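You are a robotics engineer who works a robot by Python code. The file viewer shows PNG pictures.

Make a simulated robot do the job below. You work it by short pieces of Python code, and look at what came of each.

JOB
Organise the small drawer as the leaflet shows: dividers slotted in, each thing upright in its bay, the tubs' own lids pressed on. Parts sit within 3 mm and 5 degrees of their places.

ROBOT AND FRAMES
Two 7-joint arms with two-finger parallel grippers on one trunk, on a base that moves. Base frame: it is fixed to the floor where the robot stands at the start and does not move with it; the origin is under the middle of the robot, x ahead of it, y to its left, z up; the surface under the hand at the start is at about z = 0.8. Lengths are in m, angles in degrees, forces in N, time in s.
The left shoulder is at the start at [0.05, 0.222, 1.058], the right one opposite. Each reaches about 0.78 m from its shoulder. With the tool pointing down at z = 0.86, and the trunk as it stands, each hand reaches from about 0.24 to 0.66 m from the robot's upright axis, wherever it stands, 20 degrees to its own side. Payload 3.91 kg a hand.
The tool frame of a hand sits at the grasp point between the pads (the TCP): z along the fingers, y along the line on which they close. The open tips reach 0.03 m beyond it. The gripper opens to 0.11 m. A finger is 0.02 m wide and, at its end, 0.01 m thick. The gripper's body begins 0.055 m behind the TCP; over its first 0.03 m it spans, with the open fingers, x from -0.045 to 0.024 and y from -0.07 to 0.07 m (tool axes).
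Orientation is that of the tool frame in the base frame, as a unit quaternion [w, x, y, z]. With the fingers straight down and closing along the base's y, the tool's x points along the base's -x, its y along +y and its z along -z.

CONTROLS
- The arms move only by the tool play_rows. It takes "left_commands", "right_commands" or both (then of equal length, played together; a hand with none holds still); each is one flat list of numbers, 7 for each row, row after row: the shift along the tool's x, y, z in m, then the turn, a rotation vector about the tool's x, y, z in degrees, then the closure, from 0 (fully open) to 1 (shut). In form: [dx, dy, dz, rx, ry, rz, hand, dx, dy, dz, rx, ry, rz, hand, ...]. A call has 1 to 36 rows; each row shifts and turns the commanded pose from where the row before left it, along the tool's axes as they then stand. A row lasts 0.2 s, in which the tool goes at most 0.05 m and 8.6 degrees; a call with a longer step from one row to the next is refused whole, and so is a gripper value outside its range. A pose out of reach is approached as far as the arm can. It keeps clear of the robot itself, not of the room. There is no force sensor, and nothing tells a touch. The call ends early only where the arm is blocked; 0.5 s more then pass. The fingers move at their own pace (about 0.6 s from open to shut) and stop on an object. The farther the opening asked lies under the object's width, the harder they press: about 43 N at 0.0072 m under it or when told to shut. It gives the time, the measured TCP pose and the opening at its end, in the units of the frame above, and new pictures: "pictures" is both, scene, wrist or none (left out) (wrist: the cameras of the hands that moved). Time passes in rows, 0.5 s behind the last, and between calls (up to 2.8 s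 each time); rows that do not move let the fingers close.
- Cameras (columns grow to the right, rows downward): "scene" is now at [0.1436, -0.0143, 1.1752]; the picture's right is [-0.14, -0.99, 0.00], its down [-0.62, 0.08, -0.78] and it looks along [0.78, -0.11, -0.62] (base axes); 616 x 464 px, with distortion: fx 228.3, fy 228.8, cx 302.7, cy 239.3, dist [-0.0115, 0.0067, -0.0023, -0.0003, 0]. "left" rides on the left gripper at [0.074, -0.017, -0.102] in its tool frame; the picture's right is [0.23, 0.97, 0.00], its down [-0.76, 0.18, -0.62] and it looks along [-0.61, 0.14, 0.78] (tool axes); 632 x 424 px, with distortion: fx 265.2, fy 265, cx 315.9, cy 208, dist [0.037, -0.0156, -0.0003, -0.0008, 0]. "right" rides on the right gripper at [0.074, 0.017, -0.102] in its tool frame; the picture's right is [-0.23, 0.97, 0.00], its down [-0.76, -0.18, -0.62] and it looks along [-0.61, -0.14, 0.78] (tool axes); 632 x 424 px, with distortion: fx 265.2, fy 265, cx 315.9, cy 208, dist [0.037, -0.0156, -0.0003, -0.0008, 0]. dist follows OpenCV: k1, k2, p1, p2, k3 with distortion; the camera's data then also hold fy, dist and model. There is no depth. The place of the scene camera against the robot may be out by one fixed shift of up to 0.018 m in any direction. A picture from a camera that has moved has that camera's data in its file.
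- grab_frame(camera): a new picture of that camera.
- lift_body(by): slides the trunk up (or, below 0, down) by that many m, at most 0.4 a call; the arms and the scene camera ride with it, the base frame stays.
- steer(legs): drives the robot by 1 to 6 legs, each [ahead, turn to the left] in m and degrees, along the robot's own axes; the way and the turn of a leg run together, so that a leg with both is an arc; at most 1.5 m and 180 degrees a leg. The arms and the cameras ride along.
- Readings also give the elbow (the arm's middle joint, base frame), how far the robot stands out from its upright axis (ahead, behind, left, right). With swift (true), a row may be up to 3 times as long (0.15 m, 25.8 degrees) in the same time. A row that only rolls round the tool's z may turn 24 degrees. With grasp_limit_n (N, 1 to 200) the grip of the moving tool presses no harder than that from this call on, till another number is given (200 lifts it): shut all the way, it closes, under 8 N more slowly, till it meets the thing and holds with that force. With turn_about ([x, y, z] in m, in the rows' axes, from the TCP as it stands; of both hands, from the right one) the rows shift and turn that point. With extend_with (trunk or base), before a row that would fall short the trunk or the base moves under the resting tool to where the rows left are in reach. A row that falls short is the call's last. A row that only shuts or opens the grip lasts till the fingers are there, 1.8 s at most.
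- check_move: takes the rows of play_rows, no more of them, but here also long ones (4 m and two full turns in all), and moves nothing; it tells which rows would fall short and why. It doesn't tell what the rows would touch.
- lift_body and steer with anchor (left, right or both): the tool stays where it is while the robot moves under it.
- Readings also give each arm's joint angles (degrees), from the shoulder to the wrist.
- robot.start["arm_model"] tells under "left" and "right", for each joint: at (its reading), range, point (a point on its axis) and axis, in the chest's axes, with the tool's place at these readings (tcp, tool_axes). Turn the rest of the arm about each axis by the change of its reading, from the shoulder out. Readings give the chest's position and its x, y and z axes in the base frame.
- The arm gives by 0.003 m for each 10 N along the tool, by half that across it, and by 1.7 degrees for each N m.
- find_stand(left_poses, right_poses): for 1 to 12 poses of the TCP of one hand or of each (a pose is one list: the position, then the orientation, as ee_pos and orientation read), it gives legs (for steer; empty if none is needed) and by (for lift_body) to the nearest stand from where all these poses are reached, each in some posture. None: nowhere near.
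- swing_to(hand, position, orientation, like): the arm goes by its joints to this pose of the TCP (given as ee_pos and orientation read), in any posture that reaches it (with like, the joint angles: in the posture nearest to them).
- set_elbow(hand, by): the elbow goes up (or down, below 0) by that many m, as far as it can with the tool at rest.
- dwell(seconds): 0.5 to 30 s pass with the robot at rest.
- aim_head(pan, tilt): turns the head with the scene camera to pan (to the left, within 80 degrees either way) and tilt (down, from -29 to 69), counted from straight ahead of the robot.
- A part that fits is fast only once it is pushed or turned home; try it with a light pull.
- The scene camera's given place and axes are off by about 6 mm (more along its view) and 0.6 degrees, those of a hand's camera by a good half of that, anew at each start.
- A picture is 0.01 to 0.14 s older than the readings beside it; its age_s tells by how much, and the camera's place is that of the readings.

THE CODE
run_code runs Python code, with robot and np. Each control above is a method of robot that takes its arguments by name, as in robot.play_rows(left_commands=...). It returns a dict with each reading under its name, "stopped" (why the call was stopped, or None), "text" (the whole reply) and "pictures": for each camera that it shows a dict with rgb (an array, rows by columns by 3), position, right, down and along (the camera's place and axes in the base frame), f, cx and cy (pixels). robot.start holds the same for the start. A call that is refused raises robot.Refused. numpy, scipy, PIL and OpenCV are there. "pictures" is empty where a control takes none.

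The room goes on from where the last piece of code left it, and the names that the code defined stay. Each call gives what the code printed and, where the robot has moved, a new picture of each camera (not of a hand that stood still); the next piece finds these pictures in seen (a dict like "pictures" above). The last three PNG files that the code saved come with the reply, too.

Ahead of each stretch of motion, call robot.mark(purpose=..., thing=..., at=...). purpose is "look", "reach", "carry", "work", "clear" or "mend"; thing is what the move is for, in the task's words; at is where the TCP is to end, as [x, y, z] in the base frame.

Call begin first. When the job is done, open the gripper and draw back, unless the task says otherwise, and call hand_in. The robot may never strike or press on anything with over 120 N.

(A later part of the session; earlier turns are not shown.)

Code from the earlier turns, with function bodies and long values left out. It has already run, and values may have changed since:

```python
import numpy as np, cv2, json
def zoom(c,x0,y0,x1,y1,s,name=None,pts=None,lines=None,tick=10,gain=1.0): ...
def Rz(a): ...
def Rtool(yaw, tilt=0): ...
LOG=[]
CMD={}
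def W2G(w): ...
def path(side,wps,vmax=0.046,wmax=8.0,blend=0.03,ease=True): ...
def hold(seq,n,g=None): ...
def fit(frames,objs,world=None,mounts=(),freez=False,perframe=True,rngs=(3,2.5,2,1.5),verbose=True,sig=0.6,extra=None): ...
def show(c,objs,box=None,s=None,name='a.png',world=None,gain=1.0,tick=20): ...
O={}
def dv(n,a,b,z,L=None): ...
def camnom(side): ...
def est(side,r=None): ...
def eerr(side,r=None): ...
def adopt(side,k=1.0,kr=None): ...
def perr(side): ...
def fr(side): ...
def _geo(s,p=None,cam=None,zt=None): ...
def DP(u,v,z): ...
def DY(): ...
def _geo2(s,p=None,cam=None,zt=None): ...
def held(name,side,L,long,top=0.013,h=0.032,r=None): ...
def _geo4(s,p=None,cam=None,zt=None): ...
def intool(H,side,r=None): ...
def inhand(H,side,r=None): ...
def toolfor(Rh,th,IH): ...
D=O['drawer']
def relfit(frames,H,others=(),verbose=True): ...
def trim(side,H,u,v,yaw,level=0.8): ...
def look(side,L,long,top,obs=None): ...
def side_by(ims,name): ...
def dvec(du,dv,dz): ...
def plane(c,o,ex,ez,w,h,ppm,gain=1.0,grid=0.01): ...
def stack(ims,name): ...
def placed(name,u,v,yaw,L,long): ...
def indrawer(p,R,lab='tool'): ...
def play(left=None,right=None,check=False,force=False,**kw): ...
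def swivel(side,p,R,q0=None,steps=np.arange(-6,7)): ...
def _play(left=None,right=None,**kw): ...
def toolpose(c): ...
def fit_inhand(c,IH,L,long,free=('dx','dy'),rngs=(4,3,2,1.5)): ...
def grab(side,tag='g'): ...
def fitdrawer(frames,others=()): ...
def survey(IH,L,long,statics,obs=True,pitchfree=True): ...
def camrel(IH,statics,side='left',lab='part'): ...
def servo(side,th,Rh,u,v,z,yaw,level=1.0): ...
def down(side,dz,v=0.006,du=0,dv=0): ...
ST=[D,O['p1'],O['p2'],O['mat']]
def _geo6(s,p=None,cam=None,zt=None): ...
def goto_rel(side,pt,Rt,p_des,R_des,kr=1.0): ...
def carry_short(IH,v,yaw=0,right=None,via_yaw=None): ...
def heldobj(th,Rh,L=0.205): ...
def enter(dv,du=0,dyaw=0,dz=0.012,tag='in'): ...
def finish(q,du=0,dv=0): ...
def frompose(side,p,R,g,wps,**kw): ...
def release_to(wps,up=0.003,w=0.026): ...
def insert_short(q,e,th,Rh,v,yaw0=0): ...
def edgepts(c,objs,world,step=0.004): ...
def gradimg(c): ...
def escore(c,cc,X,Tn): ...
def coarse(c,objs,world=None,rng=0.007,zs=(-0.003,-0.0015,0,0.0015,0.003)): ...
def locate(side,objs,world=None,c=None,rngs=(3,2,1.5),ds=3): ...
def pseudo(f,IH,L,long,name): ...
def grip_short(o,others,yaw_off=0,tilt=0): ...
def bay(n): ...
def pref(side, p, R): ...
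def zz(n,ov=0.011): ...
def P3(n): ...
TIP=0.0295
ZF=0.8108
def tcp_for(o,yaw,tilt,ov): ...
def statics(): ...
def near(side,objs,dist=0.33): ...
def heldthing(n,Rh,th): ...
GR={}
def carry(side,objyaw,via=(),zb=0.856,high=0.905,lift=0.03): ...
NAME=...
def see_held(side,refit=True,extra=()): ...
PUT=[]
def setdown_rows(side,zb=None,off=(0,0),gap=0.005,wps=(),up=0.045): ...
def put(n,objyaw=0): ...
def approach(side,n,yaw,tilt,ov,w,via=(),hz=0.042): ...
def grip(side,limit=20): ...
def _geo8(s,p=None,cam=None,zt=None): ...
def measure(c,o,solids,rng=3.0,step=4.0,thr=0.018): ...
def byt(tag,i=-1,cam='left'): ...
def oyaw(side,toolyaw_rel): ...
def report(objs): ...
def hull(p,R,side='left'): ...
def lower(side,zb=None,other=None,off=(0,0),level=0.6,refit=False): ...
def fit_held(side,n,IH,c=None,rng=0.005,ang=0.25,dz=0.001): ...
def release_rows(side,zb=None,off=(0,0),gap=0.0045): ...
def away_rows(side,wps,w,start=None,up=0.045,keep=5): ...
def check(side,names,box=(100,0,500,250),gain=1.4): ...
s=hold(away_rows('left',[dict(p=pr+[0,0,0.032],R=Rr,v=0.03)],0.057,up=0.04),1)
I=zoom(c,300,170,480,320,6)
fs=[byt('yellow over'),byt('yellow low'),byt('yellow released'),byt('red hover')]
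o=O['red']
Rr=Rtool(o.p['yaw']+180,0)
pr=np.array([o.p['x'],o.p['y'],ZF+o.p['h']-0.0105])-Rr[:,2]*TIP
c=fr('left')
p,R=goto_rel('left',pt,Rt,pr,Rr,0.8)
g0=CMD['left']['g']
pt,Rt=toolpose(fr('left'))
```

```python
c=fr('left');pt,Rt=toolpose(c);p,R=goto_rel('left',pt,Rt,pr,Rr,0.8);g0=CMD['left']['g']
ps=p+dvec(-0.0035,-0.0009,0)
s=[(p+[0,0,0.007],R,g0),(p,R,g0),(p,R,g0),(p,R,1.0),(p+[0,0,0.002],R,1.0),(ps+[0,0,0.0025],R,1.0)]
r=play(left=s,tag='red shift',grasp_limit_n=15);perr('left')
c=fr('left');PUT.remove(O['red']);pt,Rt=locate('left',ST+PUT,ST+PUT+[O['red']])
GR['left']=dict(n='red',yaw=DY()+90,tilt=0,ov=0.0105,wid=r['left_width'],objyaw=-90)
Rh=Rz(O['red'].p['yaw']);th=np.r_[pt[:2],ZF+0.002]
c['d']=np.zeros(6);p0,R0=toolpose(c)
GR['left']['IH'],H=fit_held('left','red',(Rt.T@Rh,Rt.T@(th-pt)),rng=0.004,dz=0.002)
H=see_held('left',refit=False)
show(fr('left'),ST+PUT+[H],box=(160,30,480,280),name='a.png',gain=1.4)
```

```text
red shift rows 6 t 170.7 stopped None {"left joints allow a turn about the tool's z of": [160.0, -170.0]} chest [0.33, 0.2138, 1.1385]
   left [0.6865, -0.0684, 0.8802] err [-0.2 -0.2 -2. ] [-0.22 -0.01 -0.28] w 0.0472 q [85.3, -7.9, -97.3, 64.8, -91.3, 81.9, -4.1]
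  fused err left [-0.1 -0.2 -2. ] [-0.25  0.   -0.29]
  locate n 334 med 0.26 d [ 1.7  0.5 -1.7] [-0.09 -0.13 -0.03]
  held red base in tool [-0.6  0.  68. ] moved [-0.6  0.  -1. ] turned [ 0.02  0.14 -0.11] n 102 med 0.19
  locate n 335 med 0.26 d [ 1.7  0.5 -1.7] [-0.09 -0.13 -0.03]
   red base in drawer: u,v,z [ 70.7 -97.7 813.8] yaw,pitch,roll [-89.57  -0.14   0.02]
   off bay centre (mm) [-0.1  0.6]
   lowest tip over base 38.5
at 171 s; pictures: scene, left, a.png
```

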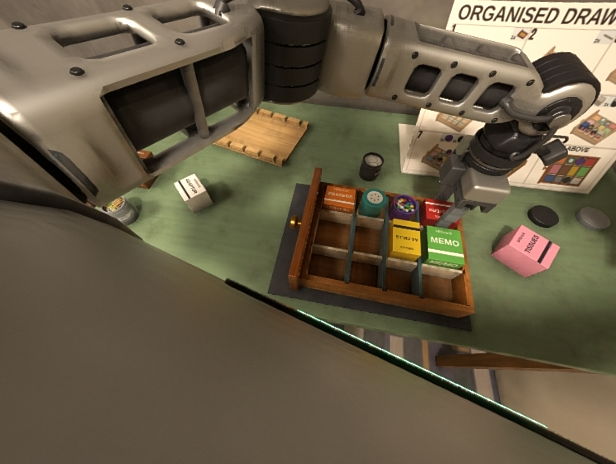

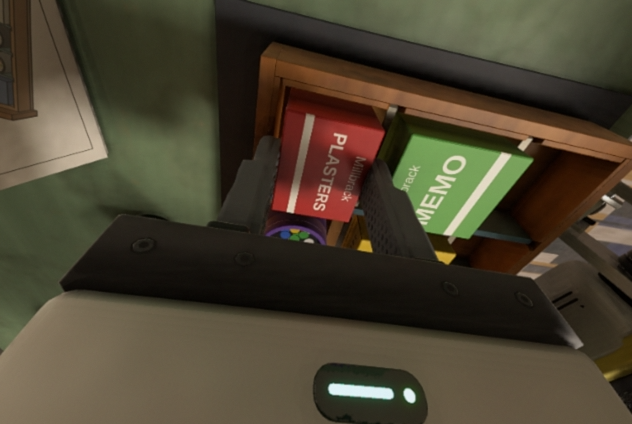

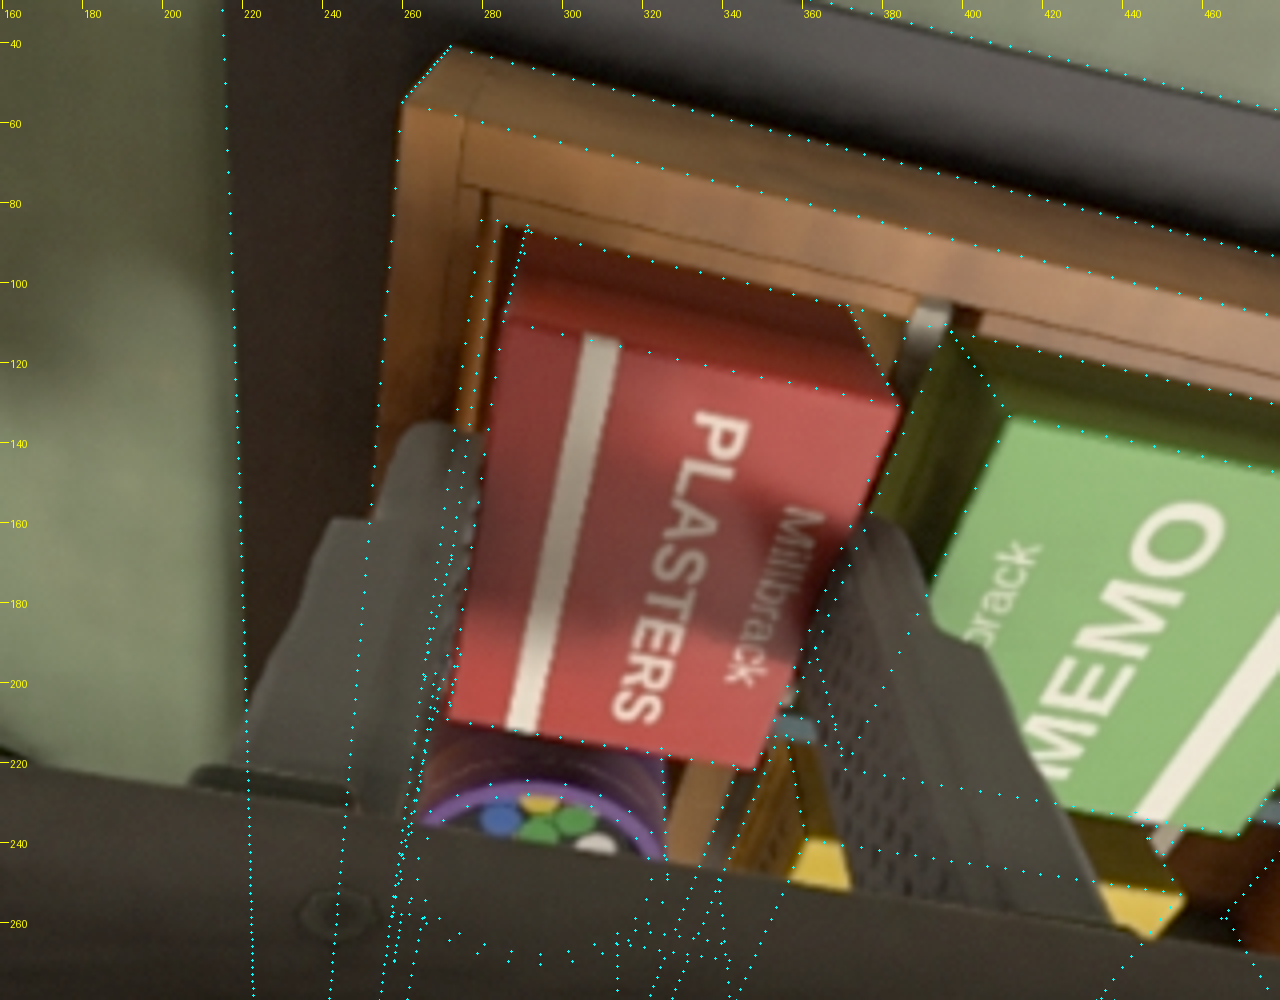

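```python
s=release_rows('left',off=(0.0003,0));p2,R,go=s[-1]
s=s+[(p2+[0,0,z],R,go) for z in(0.004,0.010,0.018,0.026)]
robot.mark(purpose="mend",thing=NAME['red'],at=list(p2))
r=play(left=s,tag='red left');perr('left');put('red',-90)
check('left',['red','green','ptub'],box=(160,30,520,280))
pt,Rt=toolpose(fr('left'));q=indrawer(pt,Rt,'tcp')
```

```text
red left rows 8 t 172.8 stopped None {"left joints allow a turn about the tool's z of": [160.0, -170.0]} chest [0.3301, 0.2138, 1.1385]
   left [0.6863, -0.0707, 0.9036] err [-0.7 -1.8 -1. ] [-0.14  0.06 -0.28] w 0.0511 q [87.6, -7.9, -95.7, 65.5, -89.8, 84.1, -3.7]
  fused err left [-1.2 -1.5 -0.7] [-0.2   0.03 -0.26]
  locate n 316 med 0.31 d [ 1.5  0.9 -1.1] [ 0.03 -0.21 -0.12]
   red off [0.9 0.1] yaw -0.06
   green off [-1.7 -0.2] yaw 0.31
   ptub off [4.  1.1] yaw 
   tcp in drawer: u,v,z [ 70.1 -99.7 905.5] yaw,pitch,roll [90.18  0.11 -0.16]
at 173 s; pictures: scene, left, a.png
```

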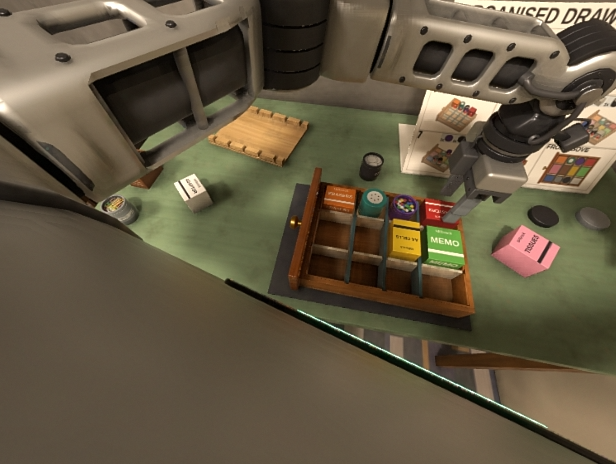

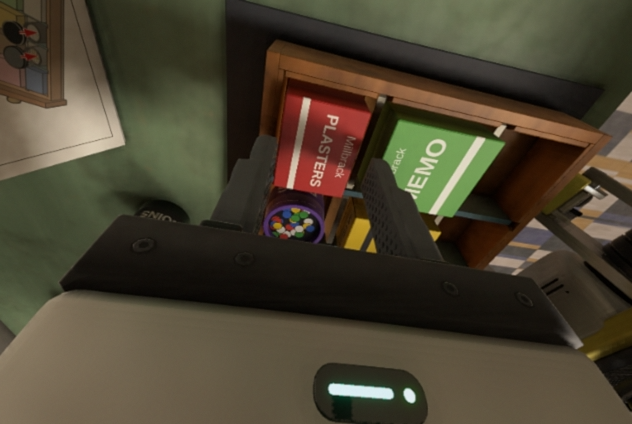

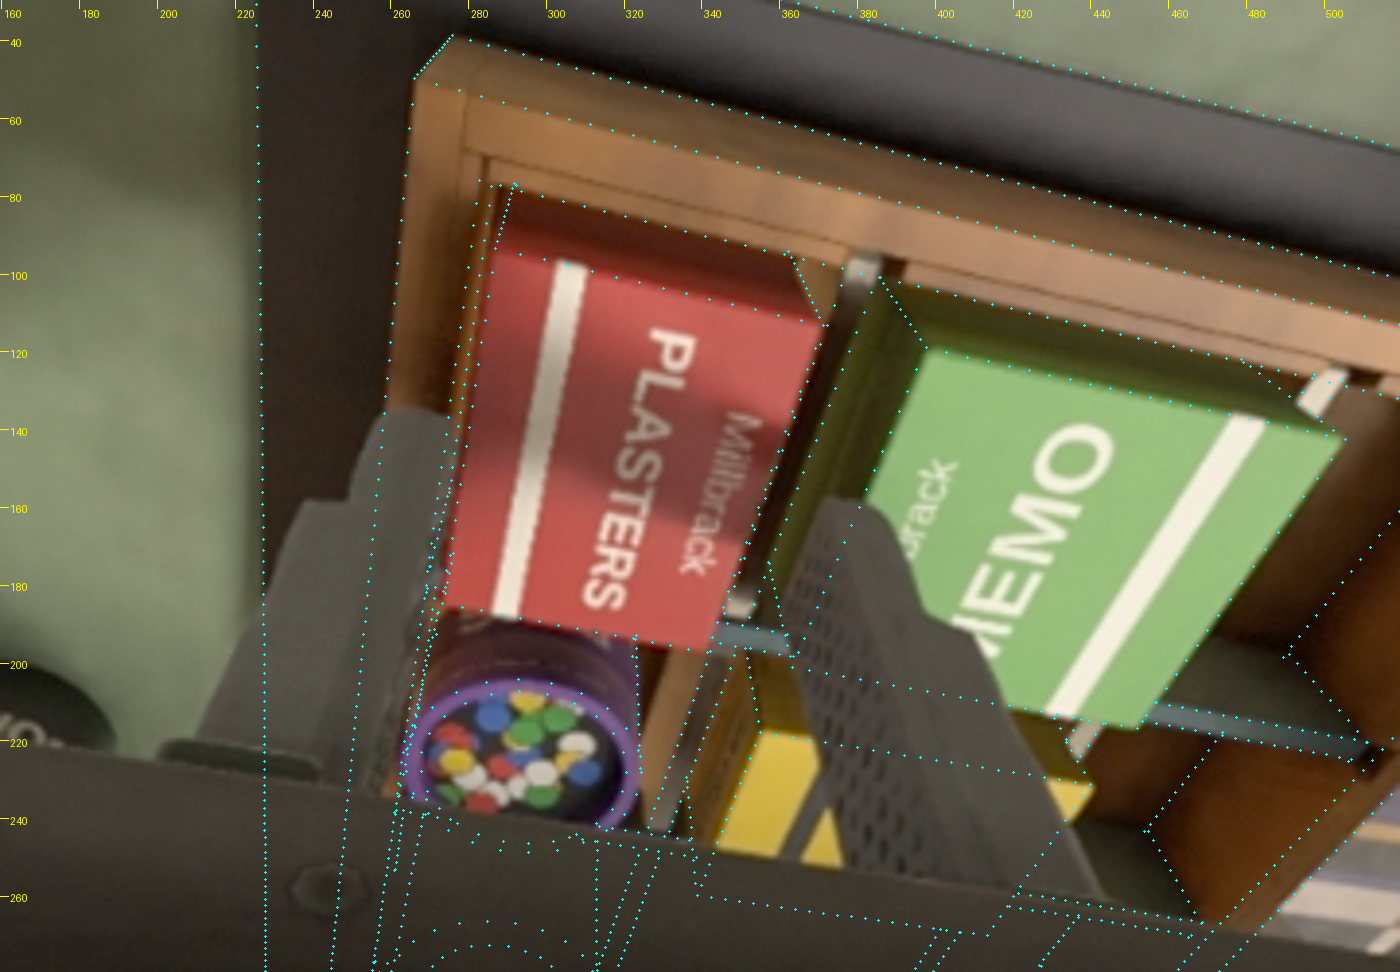

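```python
o=O['ptub'];Rr=Rtool(DY()+135,0);pr=np.array([o.p['x'],o.p['y'],ZF+o.p['h']-0.009])-Rr[:,2]*TIP
s=path('left',[dict(p=pr+[0,0,0.024],R=Rr)]);s=hold([(p,R,W2G(0.058)) for p,R,g in s],1)
robot.mark(purpose="mend",thing=NAME['ptub'],at=list(pr))
r=play(left=s,tag='ptub hover2');perr('left')
check('left',['ptub','red','teal','yellow'],box=(160,30,520,280))
pt,Rt=toolpose(fr('left'));q=indrawer(pt,Rt,'tcp')
```

```text
ptub hover2 rows 8 t 174.8 stopped None {"left joints allow a turn about the tool's z of": [210.0, -120.0]} chest [0.33, 0.2138, 1.1385]
   left [0.7024, -0.0048, 0.9002] err [-1.5 -1.5 -2.4] [ 0.05 -0.16 -0.3 ] w 0.0583 q [88.1, 6.0, -96.6, 83.2, -91.3, 83.1, 44.9]
  fused err left [-1.  -0.8 -1.9] [ 0.05 -0.14 -0.25]
  locate n 278 med 0.26 d [ 1.8  0.4 -0.3] [ 0.02 -0.09 -0.01]
   ptub off [4.2 0.9] yaw 
   red off [1.1 0.2] yaw 0.25
   teal off [-2.6  3.4] yaw 
   yellow off [-0.9  0.5] yaw 0.65
   tcp in drawer: u,v,z [ 73.4 -31.8 901.6] yaw,pitch,roll [134.76   0.02  -0.22]
at 175 s; pictures: scene, left, a.png
```

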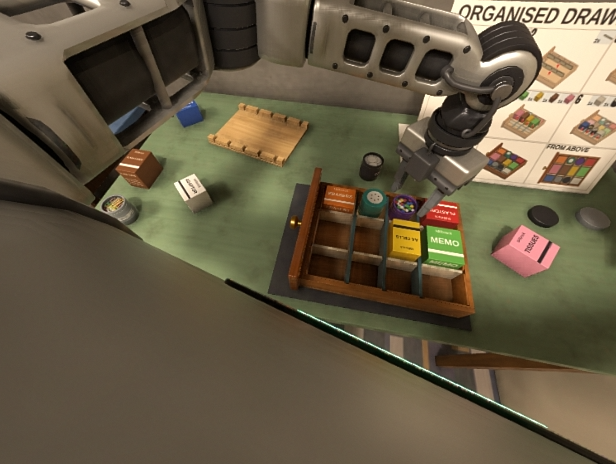

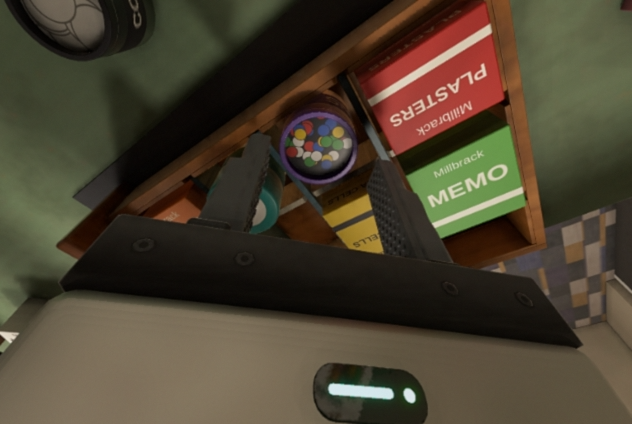

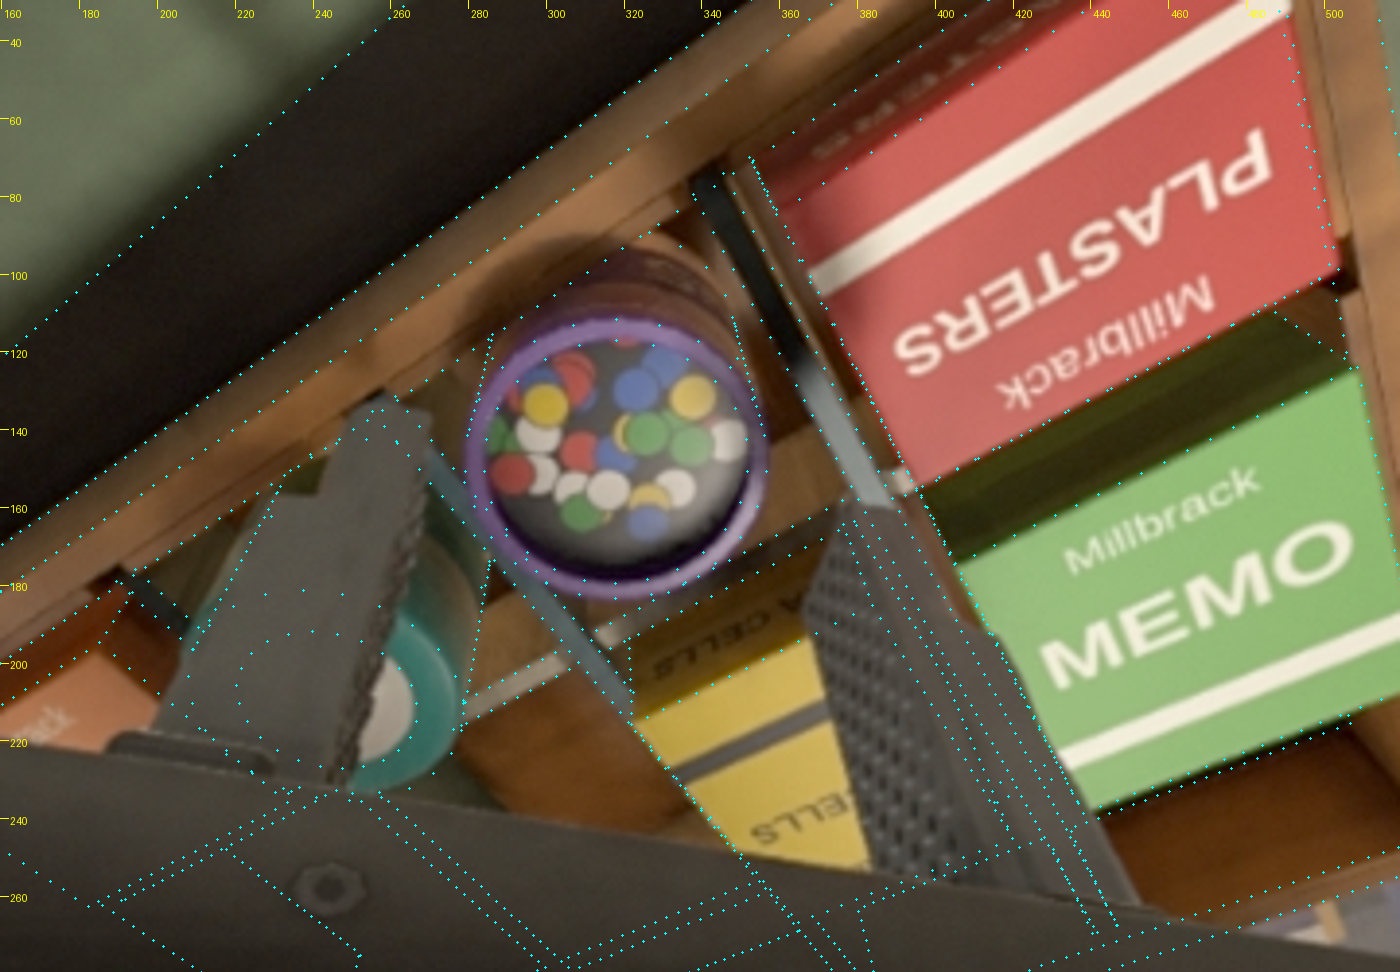

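```python
o=O['teal'];u,v=bay('teal');q=DP(u,v,0);o.p.update(x=q[0],y=q[1]);print(o.p,o.__dict__.get('neck'))
cs=grab('scene');cs['d']=np.zeros(6);cs['world']=ST+PUT
try:
    locate('left',ST+[O[n] for n in('red','green','yellow','ptub')],ST+PUT,c=cs)
except Exception as e: print('E',e)
I1=show(cs,ST+PUT,box=(315,178,425,232),name='a.png',gain=1.3)
c=fr('left');I2=show(c,ST+PUT,box=(190,140,310,250),name='b.png',gain=1.6)
c=byt('orange over',cam='right');I3=show(c,ST+PUT,box=(290,190,390,260),name='c.png',gain=1.8)
```

```text
{'x': np.float64(0.712770456074758), 'y': np.float64(0.05614606236011142), 'r': np.float64(0.023250152150808064), 'h': np.float64(0.05547331333592331), 'ri': np.float64(0.015271247281416597), 'z0': 0.8108} None
  locate n 674 med 0.18 d [ 0.4 -0.6  0.5] [ 0.01 -0.05  0.05]
at 175 s; pictures: a.png, b.png, c.png
```

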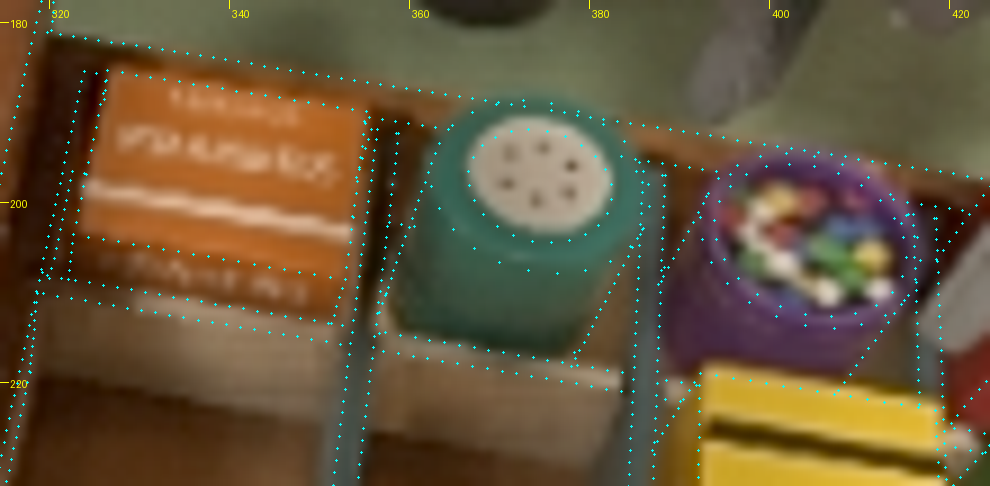

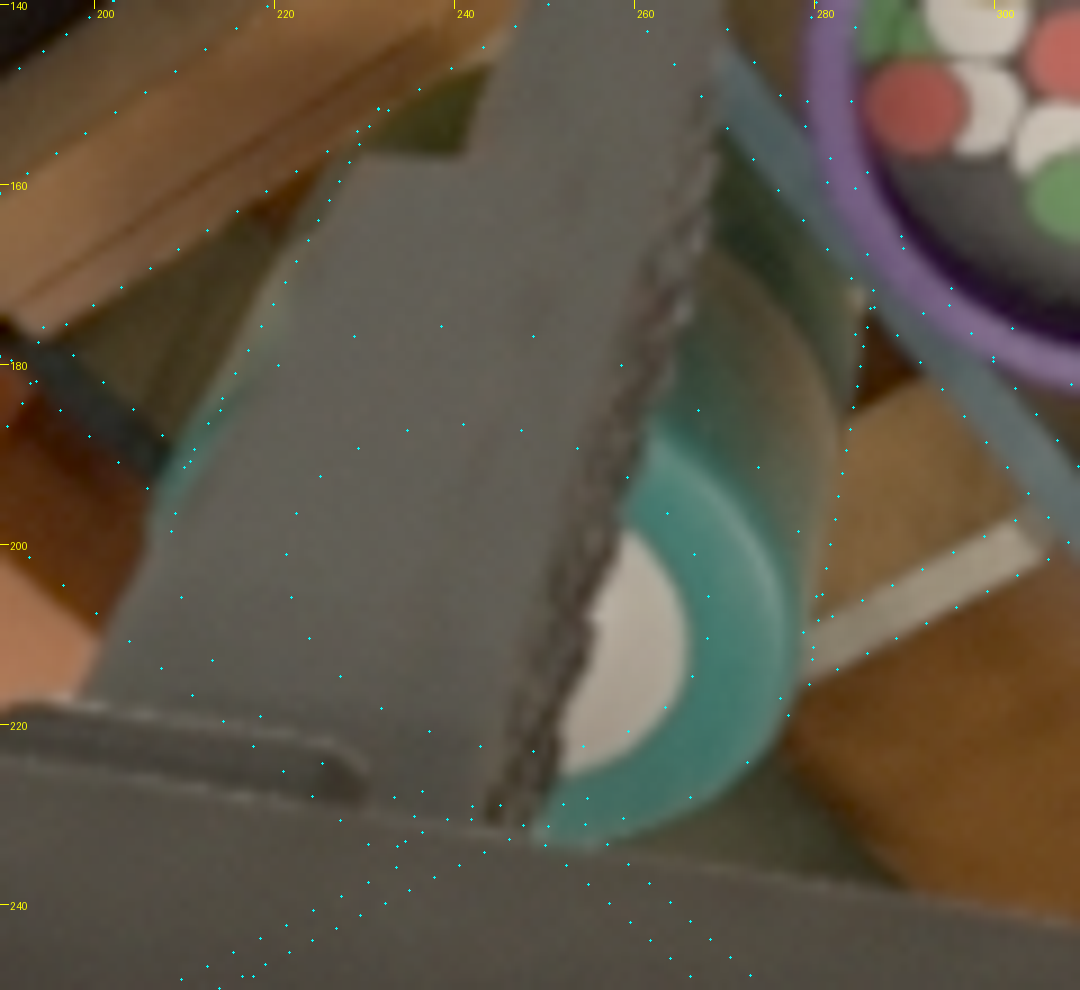

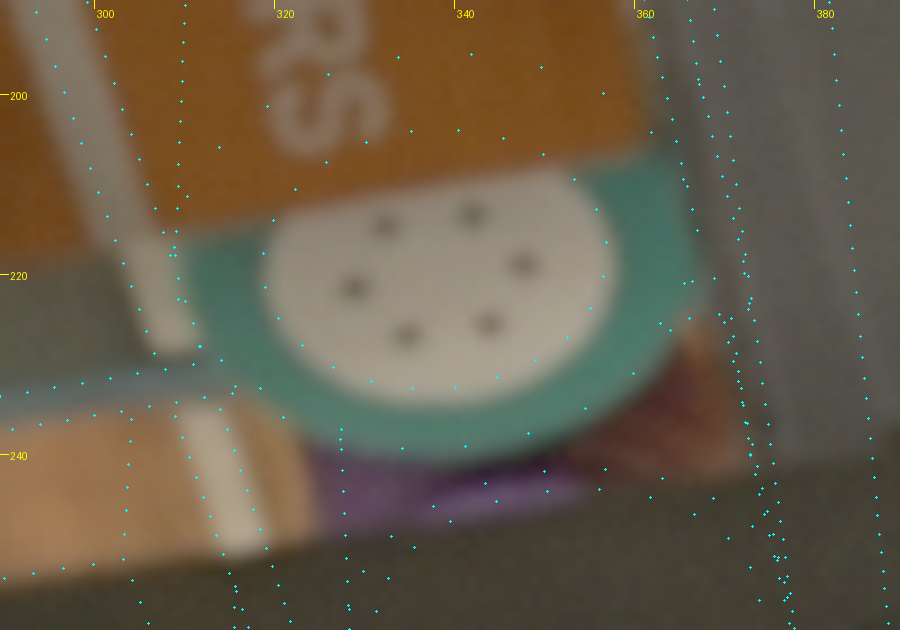

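```python
c=fr('left');locate('left',ST,ST+PUT);o=O['ptub'];pr=np.array([o.p['x'],o.p['y'],ZF+o.p['h']-0.009])-Rr[:,2]*TIP
pt,Rt=toolpose(c);p,R=goto_rel('left',pt,Rt,pr,Rr,0.8);g0=CMD['left']['g']
ps=p+dvec(-0.0042,-0.0009,0)
s=[(p+[0,0,0.016],R,g0),(p+[0,0,0.007],R,g0),(p,R,g0),(p,R,g0),(p,R,1.0),(p+[0,0,0.002],R,1.0),(ps+[0,0,0.0025],R,1.0)]
r=play(left=s,tag='ptub shift',grasp_limit_n=15);perr('left')
c=fr('left');PUT.remove(o);pt,Rt=locate('left',ST+[O[n] for n in('red','green','yellow')],ST+PUT+[o])
GR['left']=dict(n='ptub',yaw=DY()+135,tilt=0,ov=0.009,wid=r['left_width'],objyaw=0)
Rh=np.eye(3);th=np.r_[pt[:2],ZF+0.0025]
c['d']=np.zeros(6)
GR['left']['IH'],H=fit_held('left','ptub',(Rt.T@Rh,Rt.T@(th-pt)),rng=0.004,dz=0.002)
H=see_held('left',refit=False)
show(fr('left'),ST+PUT+[H],box=(160,30,480,280),name='a.png',gain=1.4)
```

```text
locate n 279 med 0.25 d [ 1.8  0.4 -0.3] [ 0.02 -0.09 -0.01]
ptub shift rows 7 t 177.4 stopped None {"left joints allow a turn about the tool's z of": [210.0, -130.0]} chest [0.33, 0.2138, 1.1385]
   left [0.7016, -0.0023, 0.8814] err [ 0.2  0.  -0.7] [0.2  0.3  0.27] w 0.0464 q [86.0, 6.0, -97.8, 82.7, -92.5, 81.4, 45.0]
  fused err left [ 0.6 -0.2 -0.8] [0.16 0.32 0.17]
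  locate n 423 med 0.34 d [1.1 1.1 0.5] [ 0.08 -0.06 -0.09]
  held ptub base in tool [ 0.9 -0.3 66.3] moved [ 0.6  0.  -1.7] turned [0.   0.01 0.  ] n 89 med 0.27
  locate n 439 med 0.35 d [1.1 1.1 0.5] [ 0.08 -0.06 -0.09]
   ptub base in drawer: u,v,z [ 72.3 -30.7 815. ] yaw,pitch,roll [12.34 -0.01 -0.  ]
   off bay centre (mm) [1.5 0.6]
   lowest tip over base 36.6
at 177 s; pictures: scene, left, a.png
```

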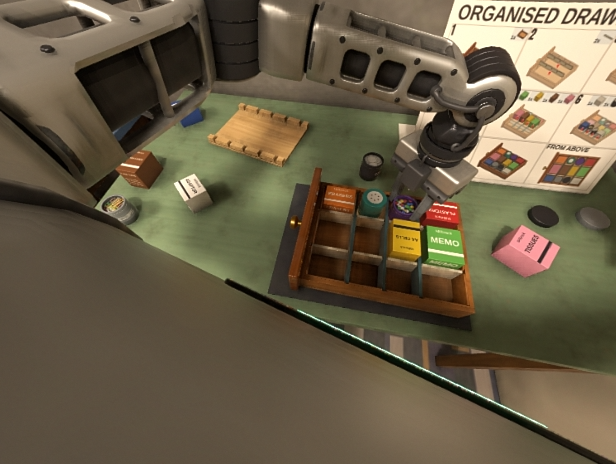

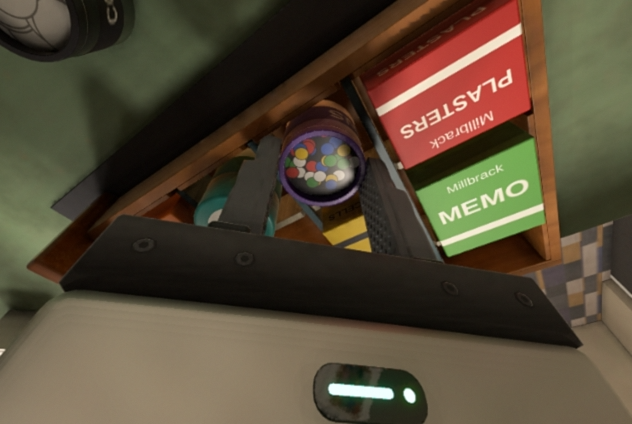

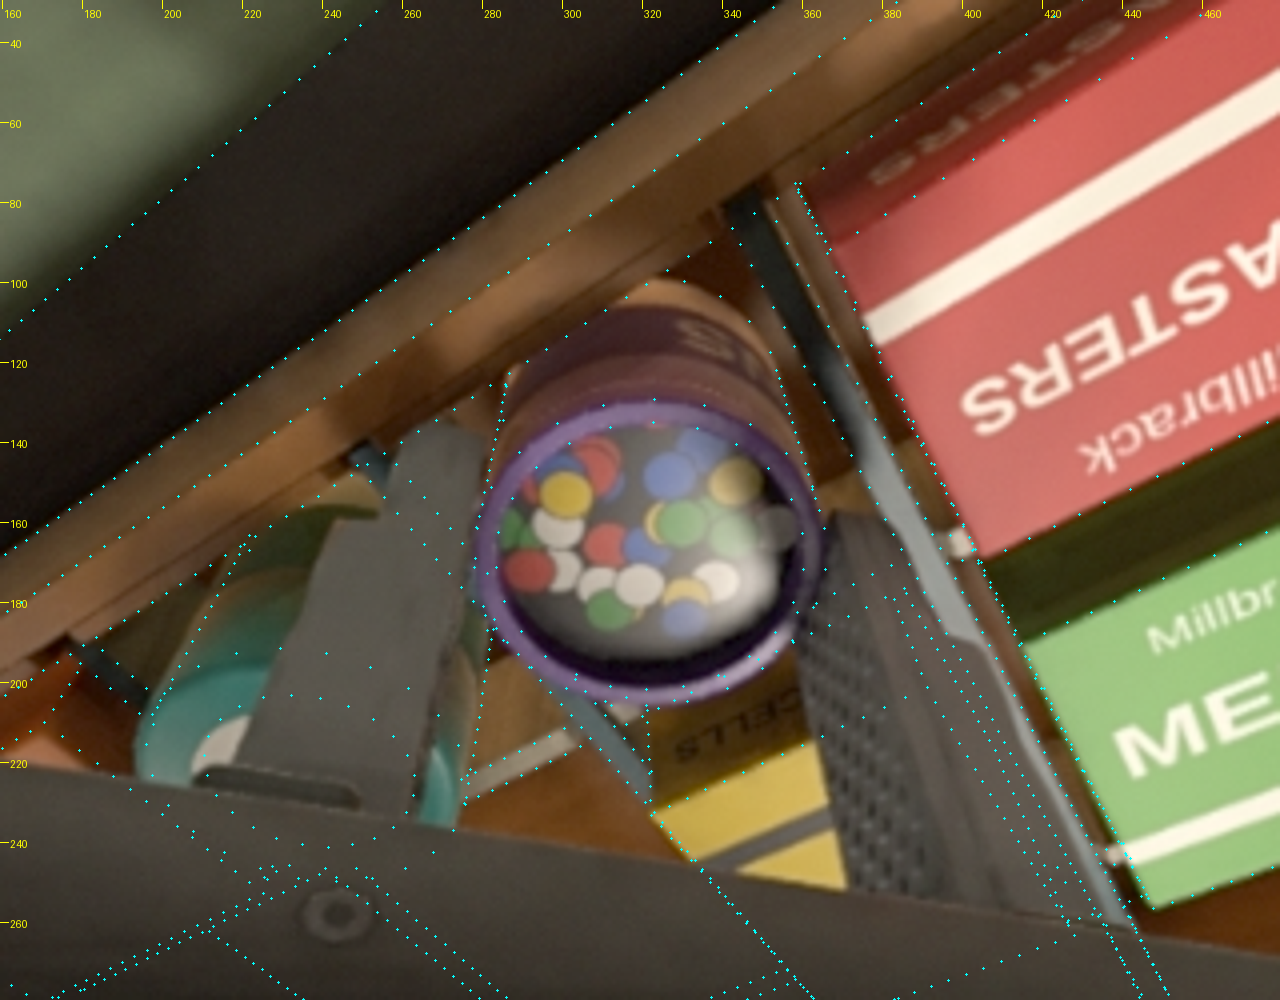

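```python
def leave_rows(side,rel,wps,w,zs=(0.004,0.010,0.018,0.028,0.040)):
    p2,R,go=rel[-1];s=[(p2+[0,0,z],R,go) for z in zs]
    t=frompose(side,s[-1][0],R,go,[{k:v for k,v in q.items() if k!='g'} for q in wps])
    return rel+s+[(p,R_,go if i<1 else W2G(w)) for i,(p,R_,_) in enumerate(t)]
rel=release_rows('left',zb=0.8117,off=(0.0002,0),gap=0.006)
wp,pg=approach('left','brown',166.56,0,0.009,0.066,via=[dict(p=[0.725,0.10,0.94],R=Rtool(131))])
sl=hold(leave_rows('left',rel,wp,0.066),1)
wpr,pgr=approach('right','pink',-46.32,0,0.0095,0.086)
sr=path('right',wpr,vmax=0.025);sr=[(p,R,CMD['right']['g']) for p,R,g in sr]
k=len(sl)-len(sr)-1;sr=[(CMD['right']['p'],CMD['right']['R'],CMD['right']['g'])]*k+hold(sr,1)
print(len(sl),len(sr))
robot.mark(purpose="clear",thing=NAME['ptub'],at=list(sl[-1][0]))
r=play(left=sl,right=sr,tag='brown hover');put('ptub');perr('left');perr('right')
locate('left',[O['brown'],O['gtub']],statics())
show(fr('left'),[O['brown'],O['gtub']],name='a.png')
locate('right',[O['pink']],statics())
show(fr('right'),[O['pink']],name='b.png')
```

```text
24 24
brown hover rows 24 t 182.8 stopped None {"left joints allow a turn about the tool's z of": [180.0, -160.0], "right joints allow a turn about the tool's z of": [280.0, -50.0]} chest [0.3297, 0.2135, 1.1378]
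   left [0.8359, 0.575, 0.9151] err [ 1.3  0.5 -1.8] [-0.1   0.13  0.  ] w 0.0654 q [93.8, 99.6, -98.8, 99.1, -91.4, 85.1, 11.0]
   right [0.6124, -0.2265, 0.9125] err [-3.9 -1.1  3.1] [ 0.47 -0.07  0.01] w 0.0862 q [99.8, 57.3, -109.3, 102.5, -86.8, 78.0, -114.7]
  fused err left [ 1.1  0.7 -1.2] [-0.07  0.1  -0.05]
  fused err right [-4.1 -0.9  2.8] [ 0.38 -0.11  0.02]
  locate n 131 med 0.37 d [ 0.6 -0.4 -3.3] [-0.07 -0.03  0.07]
  locate n 124 med 0.16 d [-0.6  0.2 -0.1] [ 0.06 -0.05  0.04]
at 183 s; pictures: scene, right, left, a.png, b.png
```

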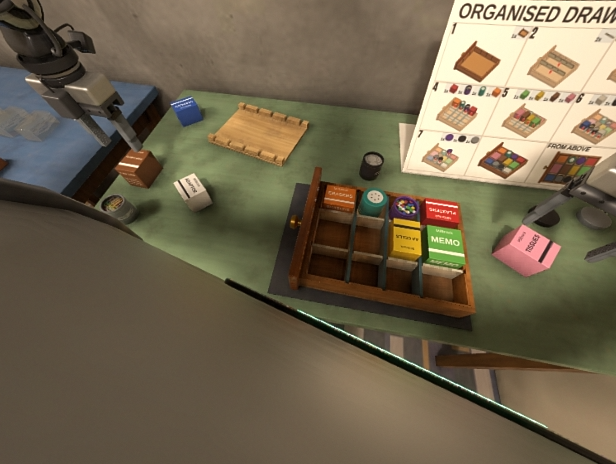

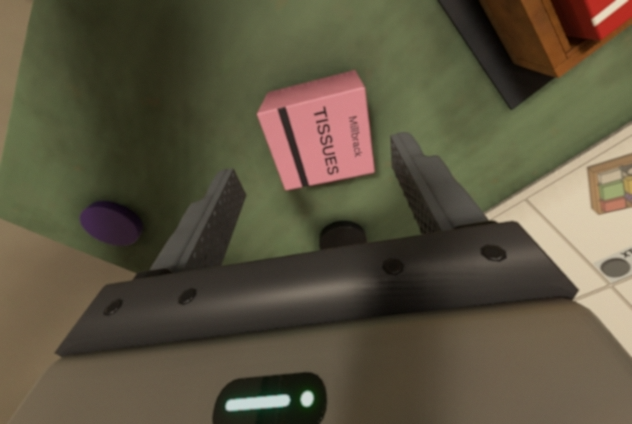

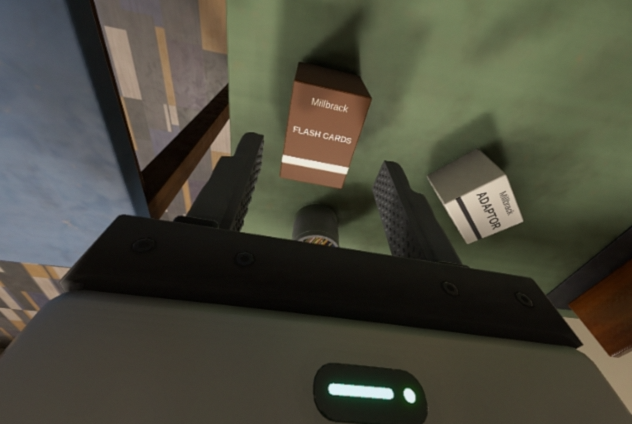

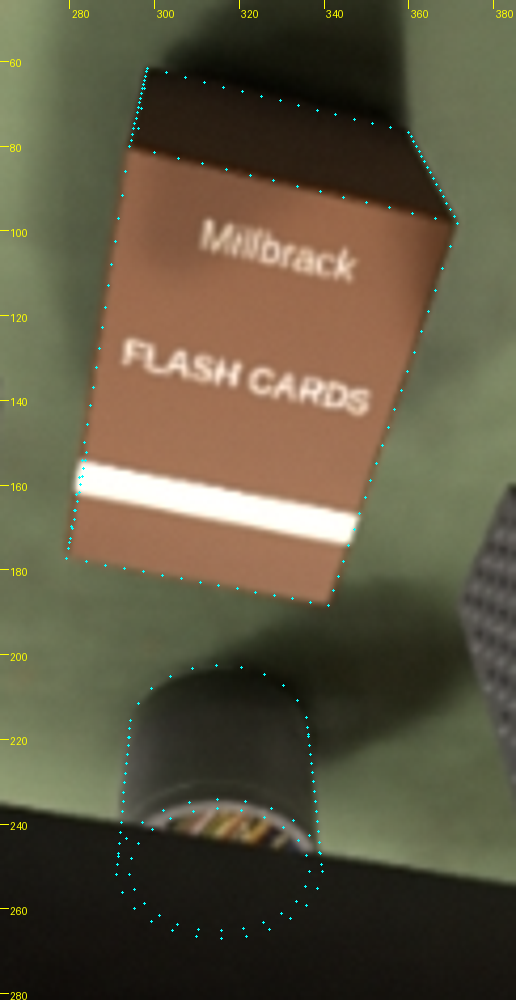

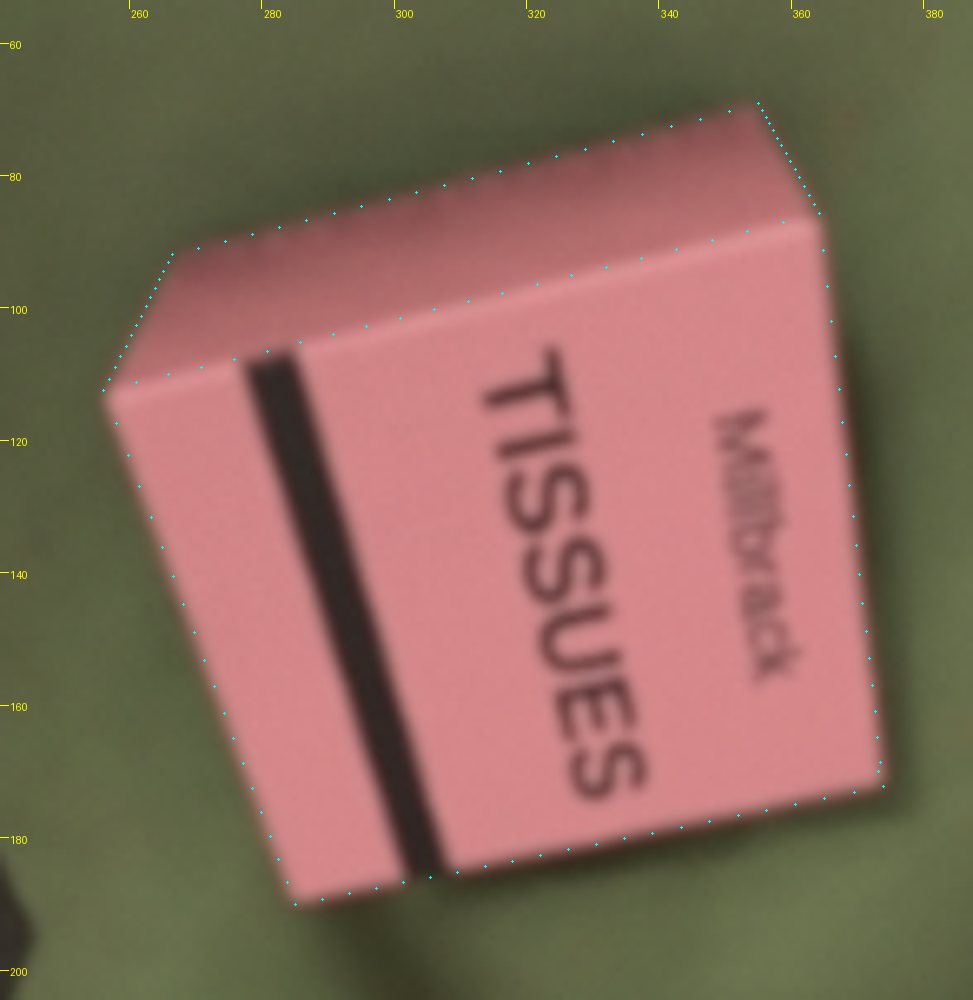

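```python
def scene_check(names,box=(310,175,480,320)):
    cs=grab('scene');cs['d']=np.zeros(6);cs['world']=ST+PUT
    locate('left',ST,ST+PUT,c=cs);os_=[O[n] for n in names];sv=[dict(o.p) for o in os_]
    fit([cs],os_,perframe=False,rngs=(2,1.5),verbose=False);report(os_)
    show(cs,ST+PUT,box=box,name='b.png',gain=1.3)
    for o,p in zip(os_,sv):o.p.update(p)
scene_check(['red','ptub','teal','orange','green','yellow'])
c=fr('left');c['world']=statics();locate('left',[O['brown'],O['gtub'],O['white']],statics())
show(c,[O['brown'],O['gtub'],O['white']],name='a.png')
```

```text
locate n 566 med 0.16 d [ 0.2 -0.6  0.5] [ 0.01 -0.02  0.04]
   red off [ 2.  -0.1] yaw 0.21
   ptub off [-0.5  0.6] yaw 
   teal off [1.8 1.3] yaw 
   orange off [ 1.1 -0.6] yaw -0.02
   green off [-0.8 -0.2] yaw 0.46
   yellow off [ 0.9 -0.5] yaw 0.49
  locate n 227 med 0.24 d [ 0.8 -0.6 -2.5] [-0.   -0.06  0.02]
at 183 s; pictures: b.png, a.png
```

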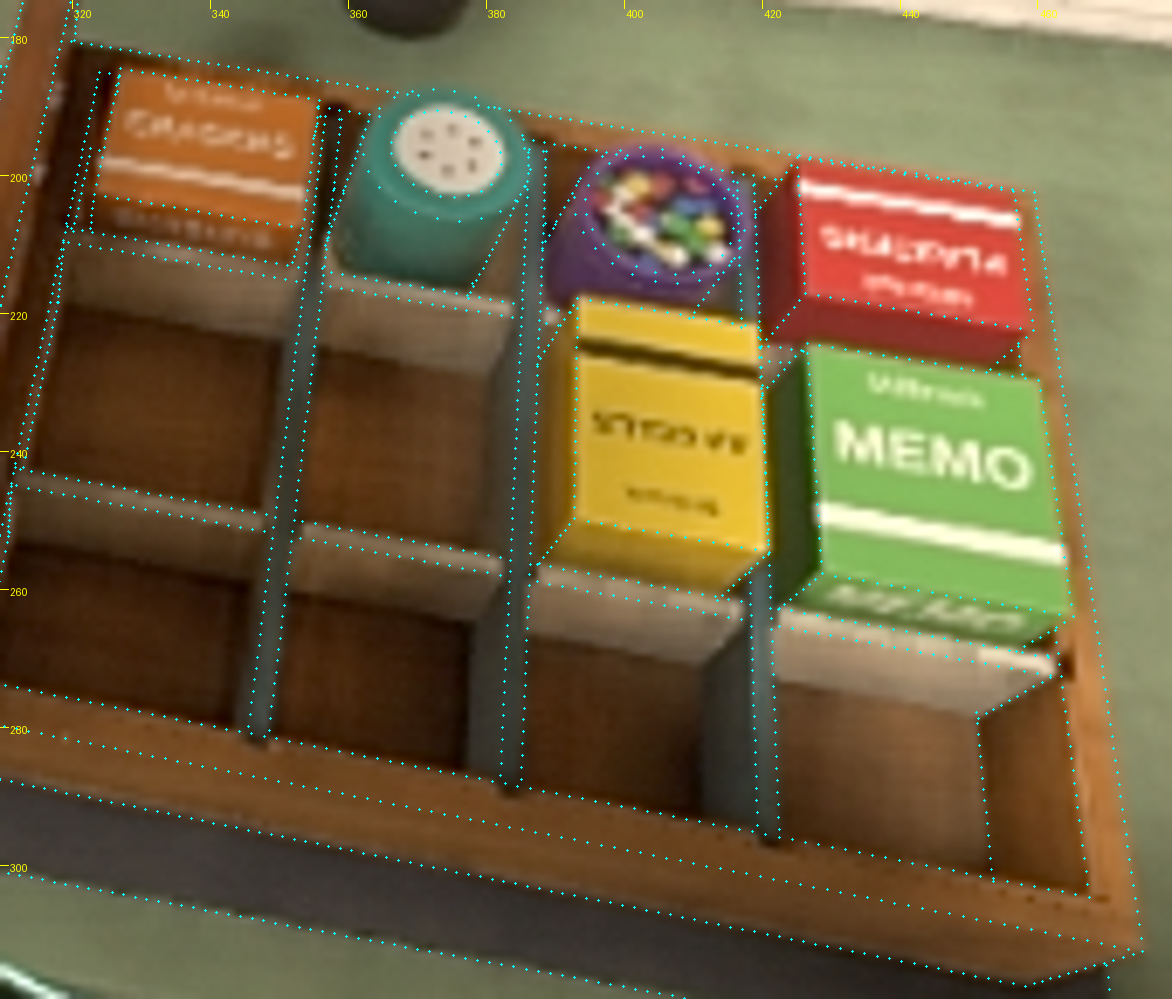

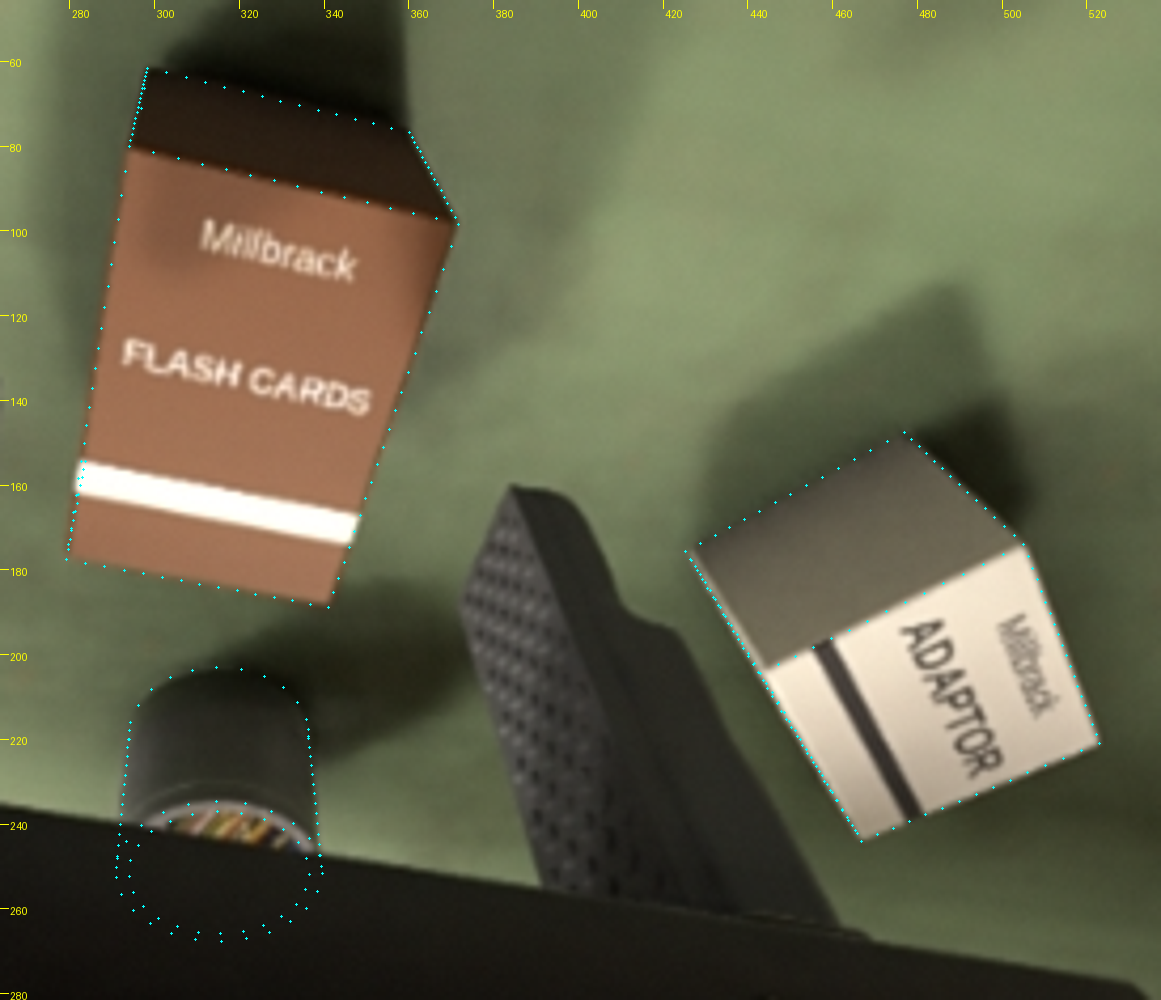

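```python
robot.mark(purpose="reach",thing=NAME['brown'],at=list(pg))
H=grip('left',20);adopt('left',0.9,0.6)
print(GR['left']['wid'],oyaw('left',180))
assert abs(GR['left']['wid']-0.0476)<0.002
show(fr('left'),[H],name='b.png')
s=carry('left',0,via=[dict(p=[0.80,0.50,0.955]),dict(p=[0.725,0.27,0.975])],high=0.897,lift=0.035,zb=0.858)
r=play(left=s,tag='brown over');perr('left')
H=see_held('left')
show(fr('left'),ST+PUT+[H],box=(100,0,560,330),name='a.png',gain=1.4)
```

```text
brown grip rows 5 t 185.1 stopped None {"left joints allow a turn about the tool's z of": [180.0, -160.0]} chest [0.3298, 0.2135, 1.1378]
   left [0.8329, 0.5728, 0.8742] err [ 1.3 -1.4  0.3] [ 0.01  0.28 -0.23] w 0.0475 q [89.3, 98.5, -103.2, 98.4, -92.0, 76.4, 11.5]
  fused err left [ 0.9 -0.8 -0.3] [-0.01  0.18 -0.27]
  held brown base in tool [ 0.1 -0.1 73.4] moved [-2.2  0.8  1.9] turned [0.02 0.47 0.17] n 117 med 0.37
0.0475 0.013327316099014584
brown over rows 22 t 189.8 stopped None {"left joints allow a turn about the tool's z of": [270.0, -70.0]} chest [0.331, 0.2138, 1.14]
   left [0.6442, 0.0705, 0.9307] err [ 0.3 -0.7 -0.7] [ 0.08 -0.16 -0.28] w 0.0475 q [91.9, 17.1, -95.7, 109.9, -89.6, 84.4, 105.0]
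  fused err left [ 0.4  0.1 -1.3] [ 0.03 -0.11 -0.21]
  held brown base in tool [ 1.8 -0.8 75.2] moved [ 1.7 -0.7  1.8] turned [0.01 0.05 0.24] n 74 med 0.34
  locate n 712 med 0.29 d [ 1.   0.6 -0.7] [-0.16 -0.15  0.21]
   brown base in drawer: u,v,z [  1.4  30.4 855.6] yaw,pitch,roll [-0.63  0.03 -0.04]
   off bay centre (mm) [1.6 0.5]
   lowest tip over base 45.6
at 190 s; pictures: scene, left, b.png, a.png
```

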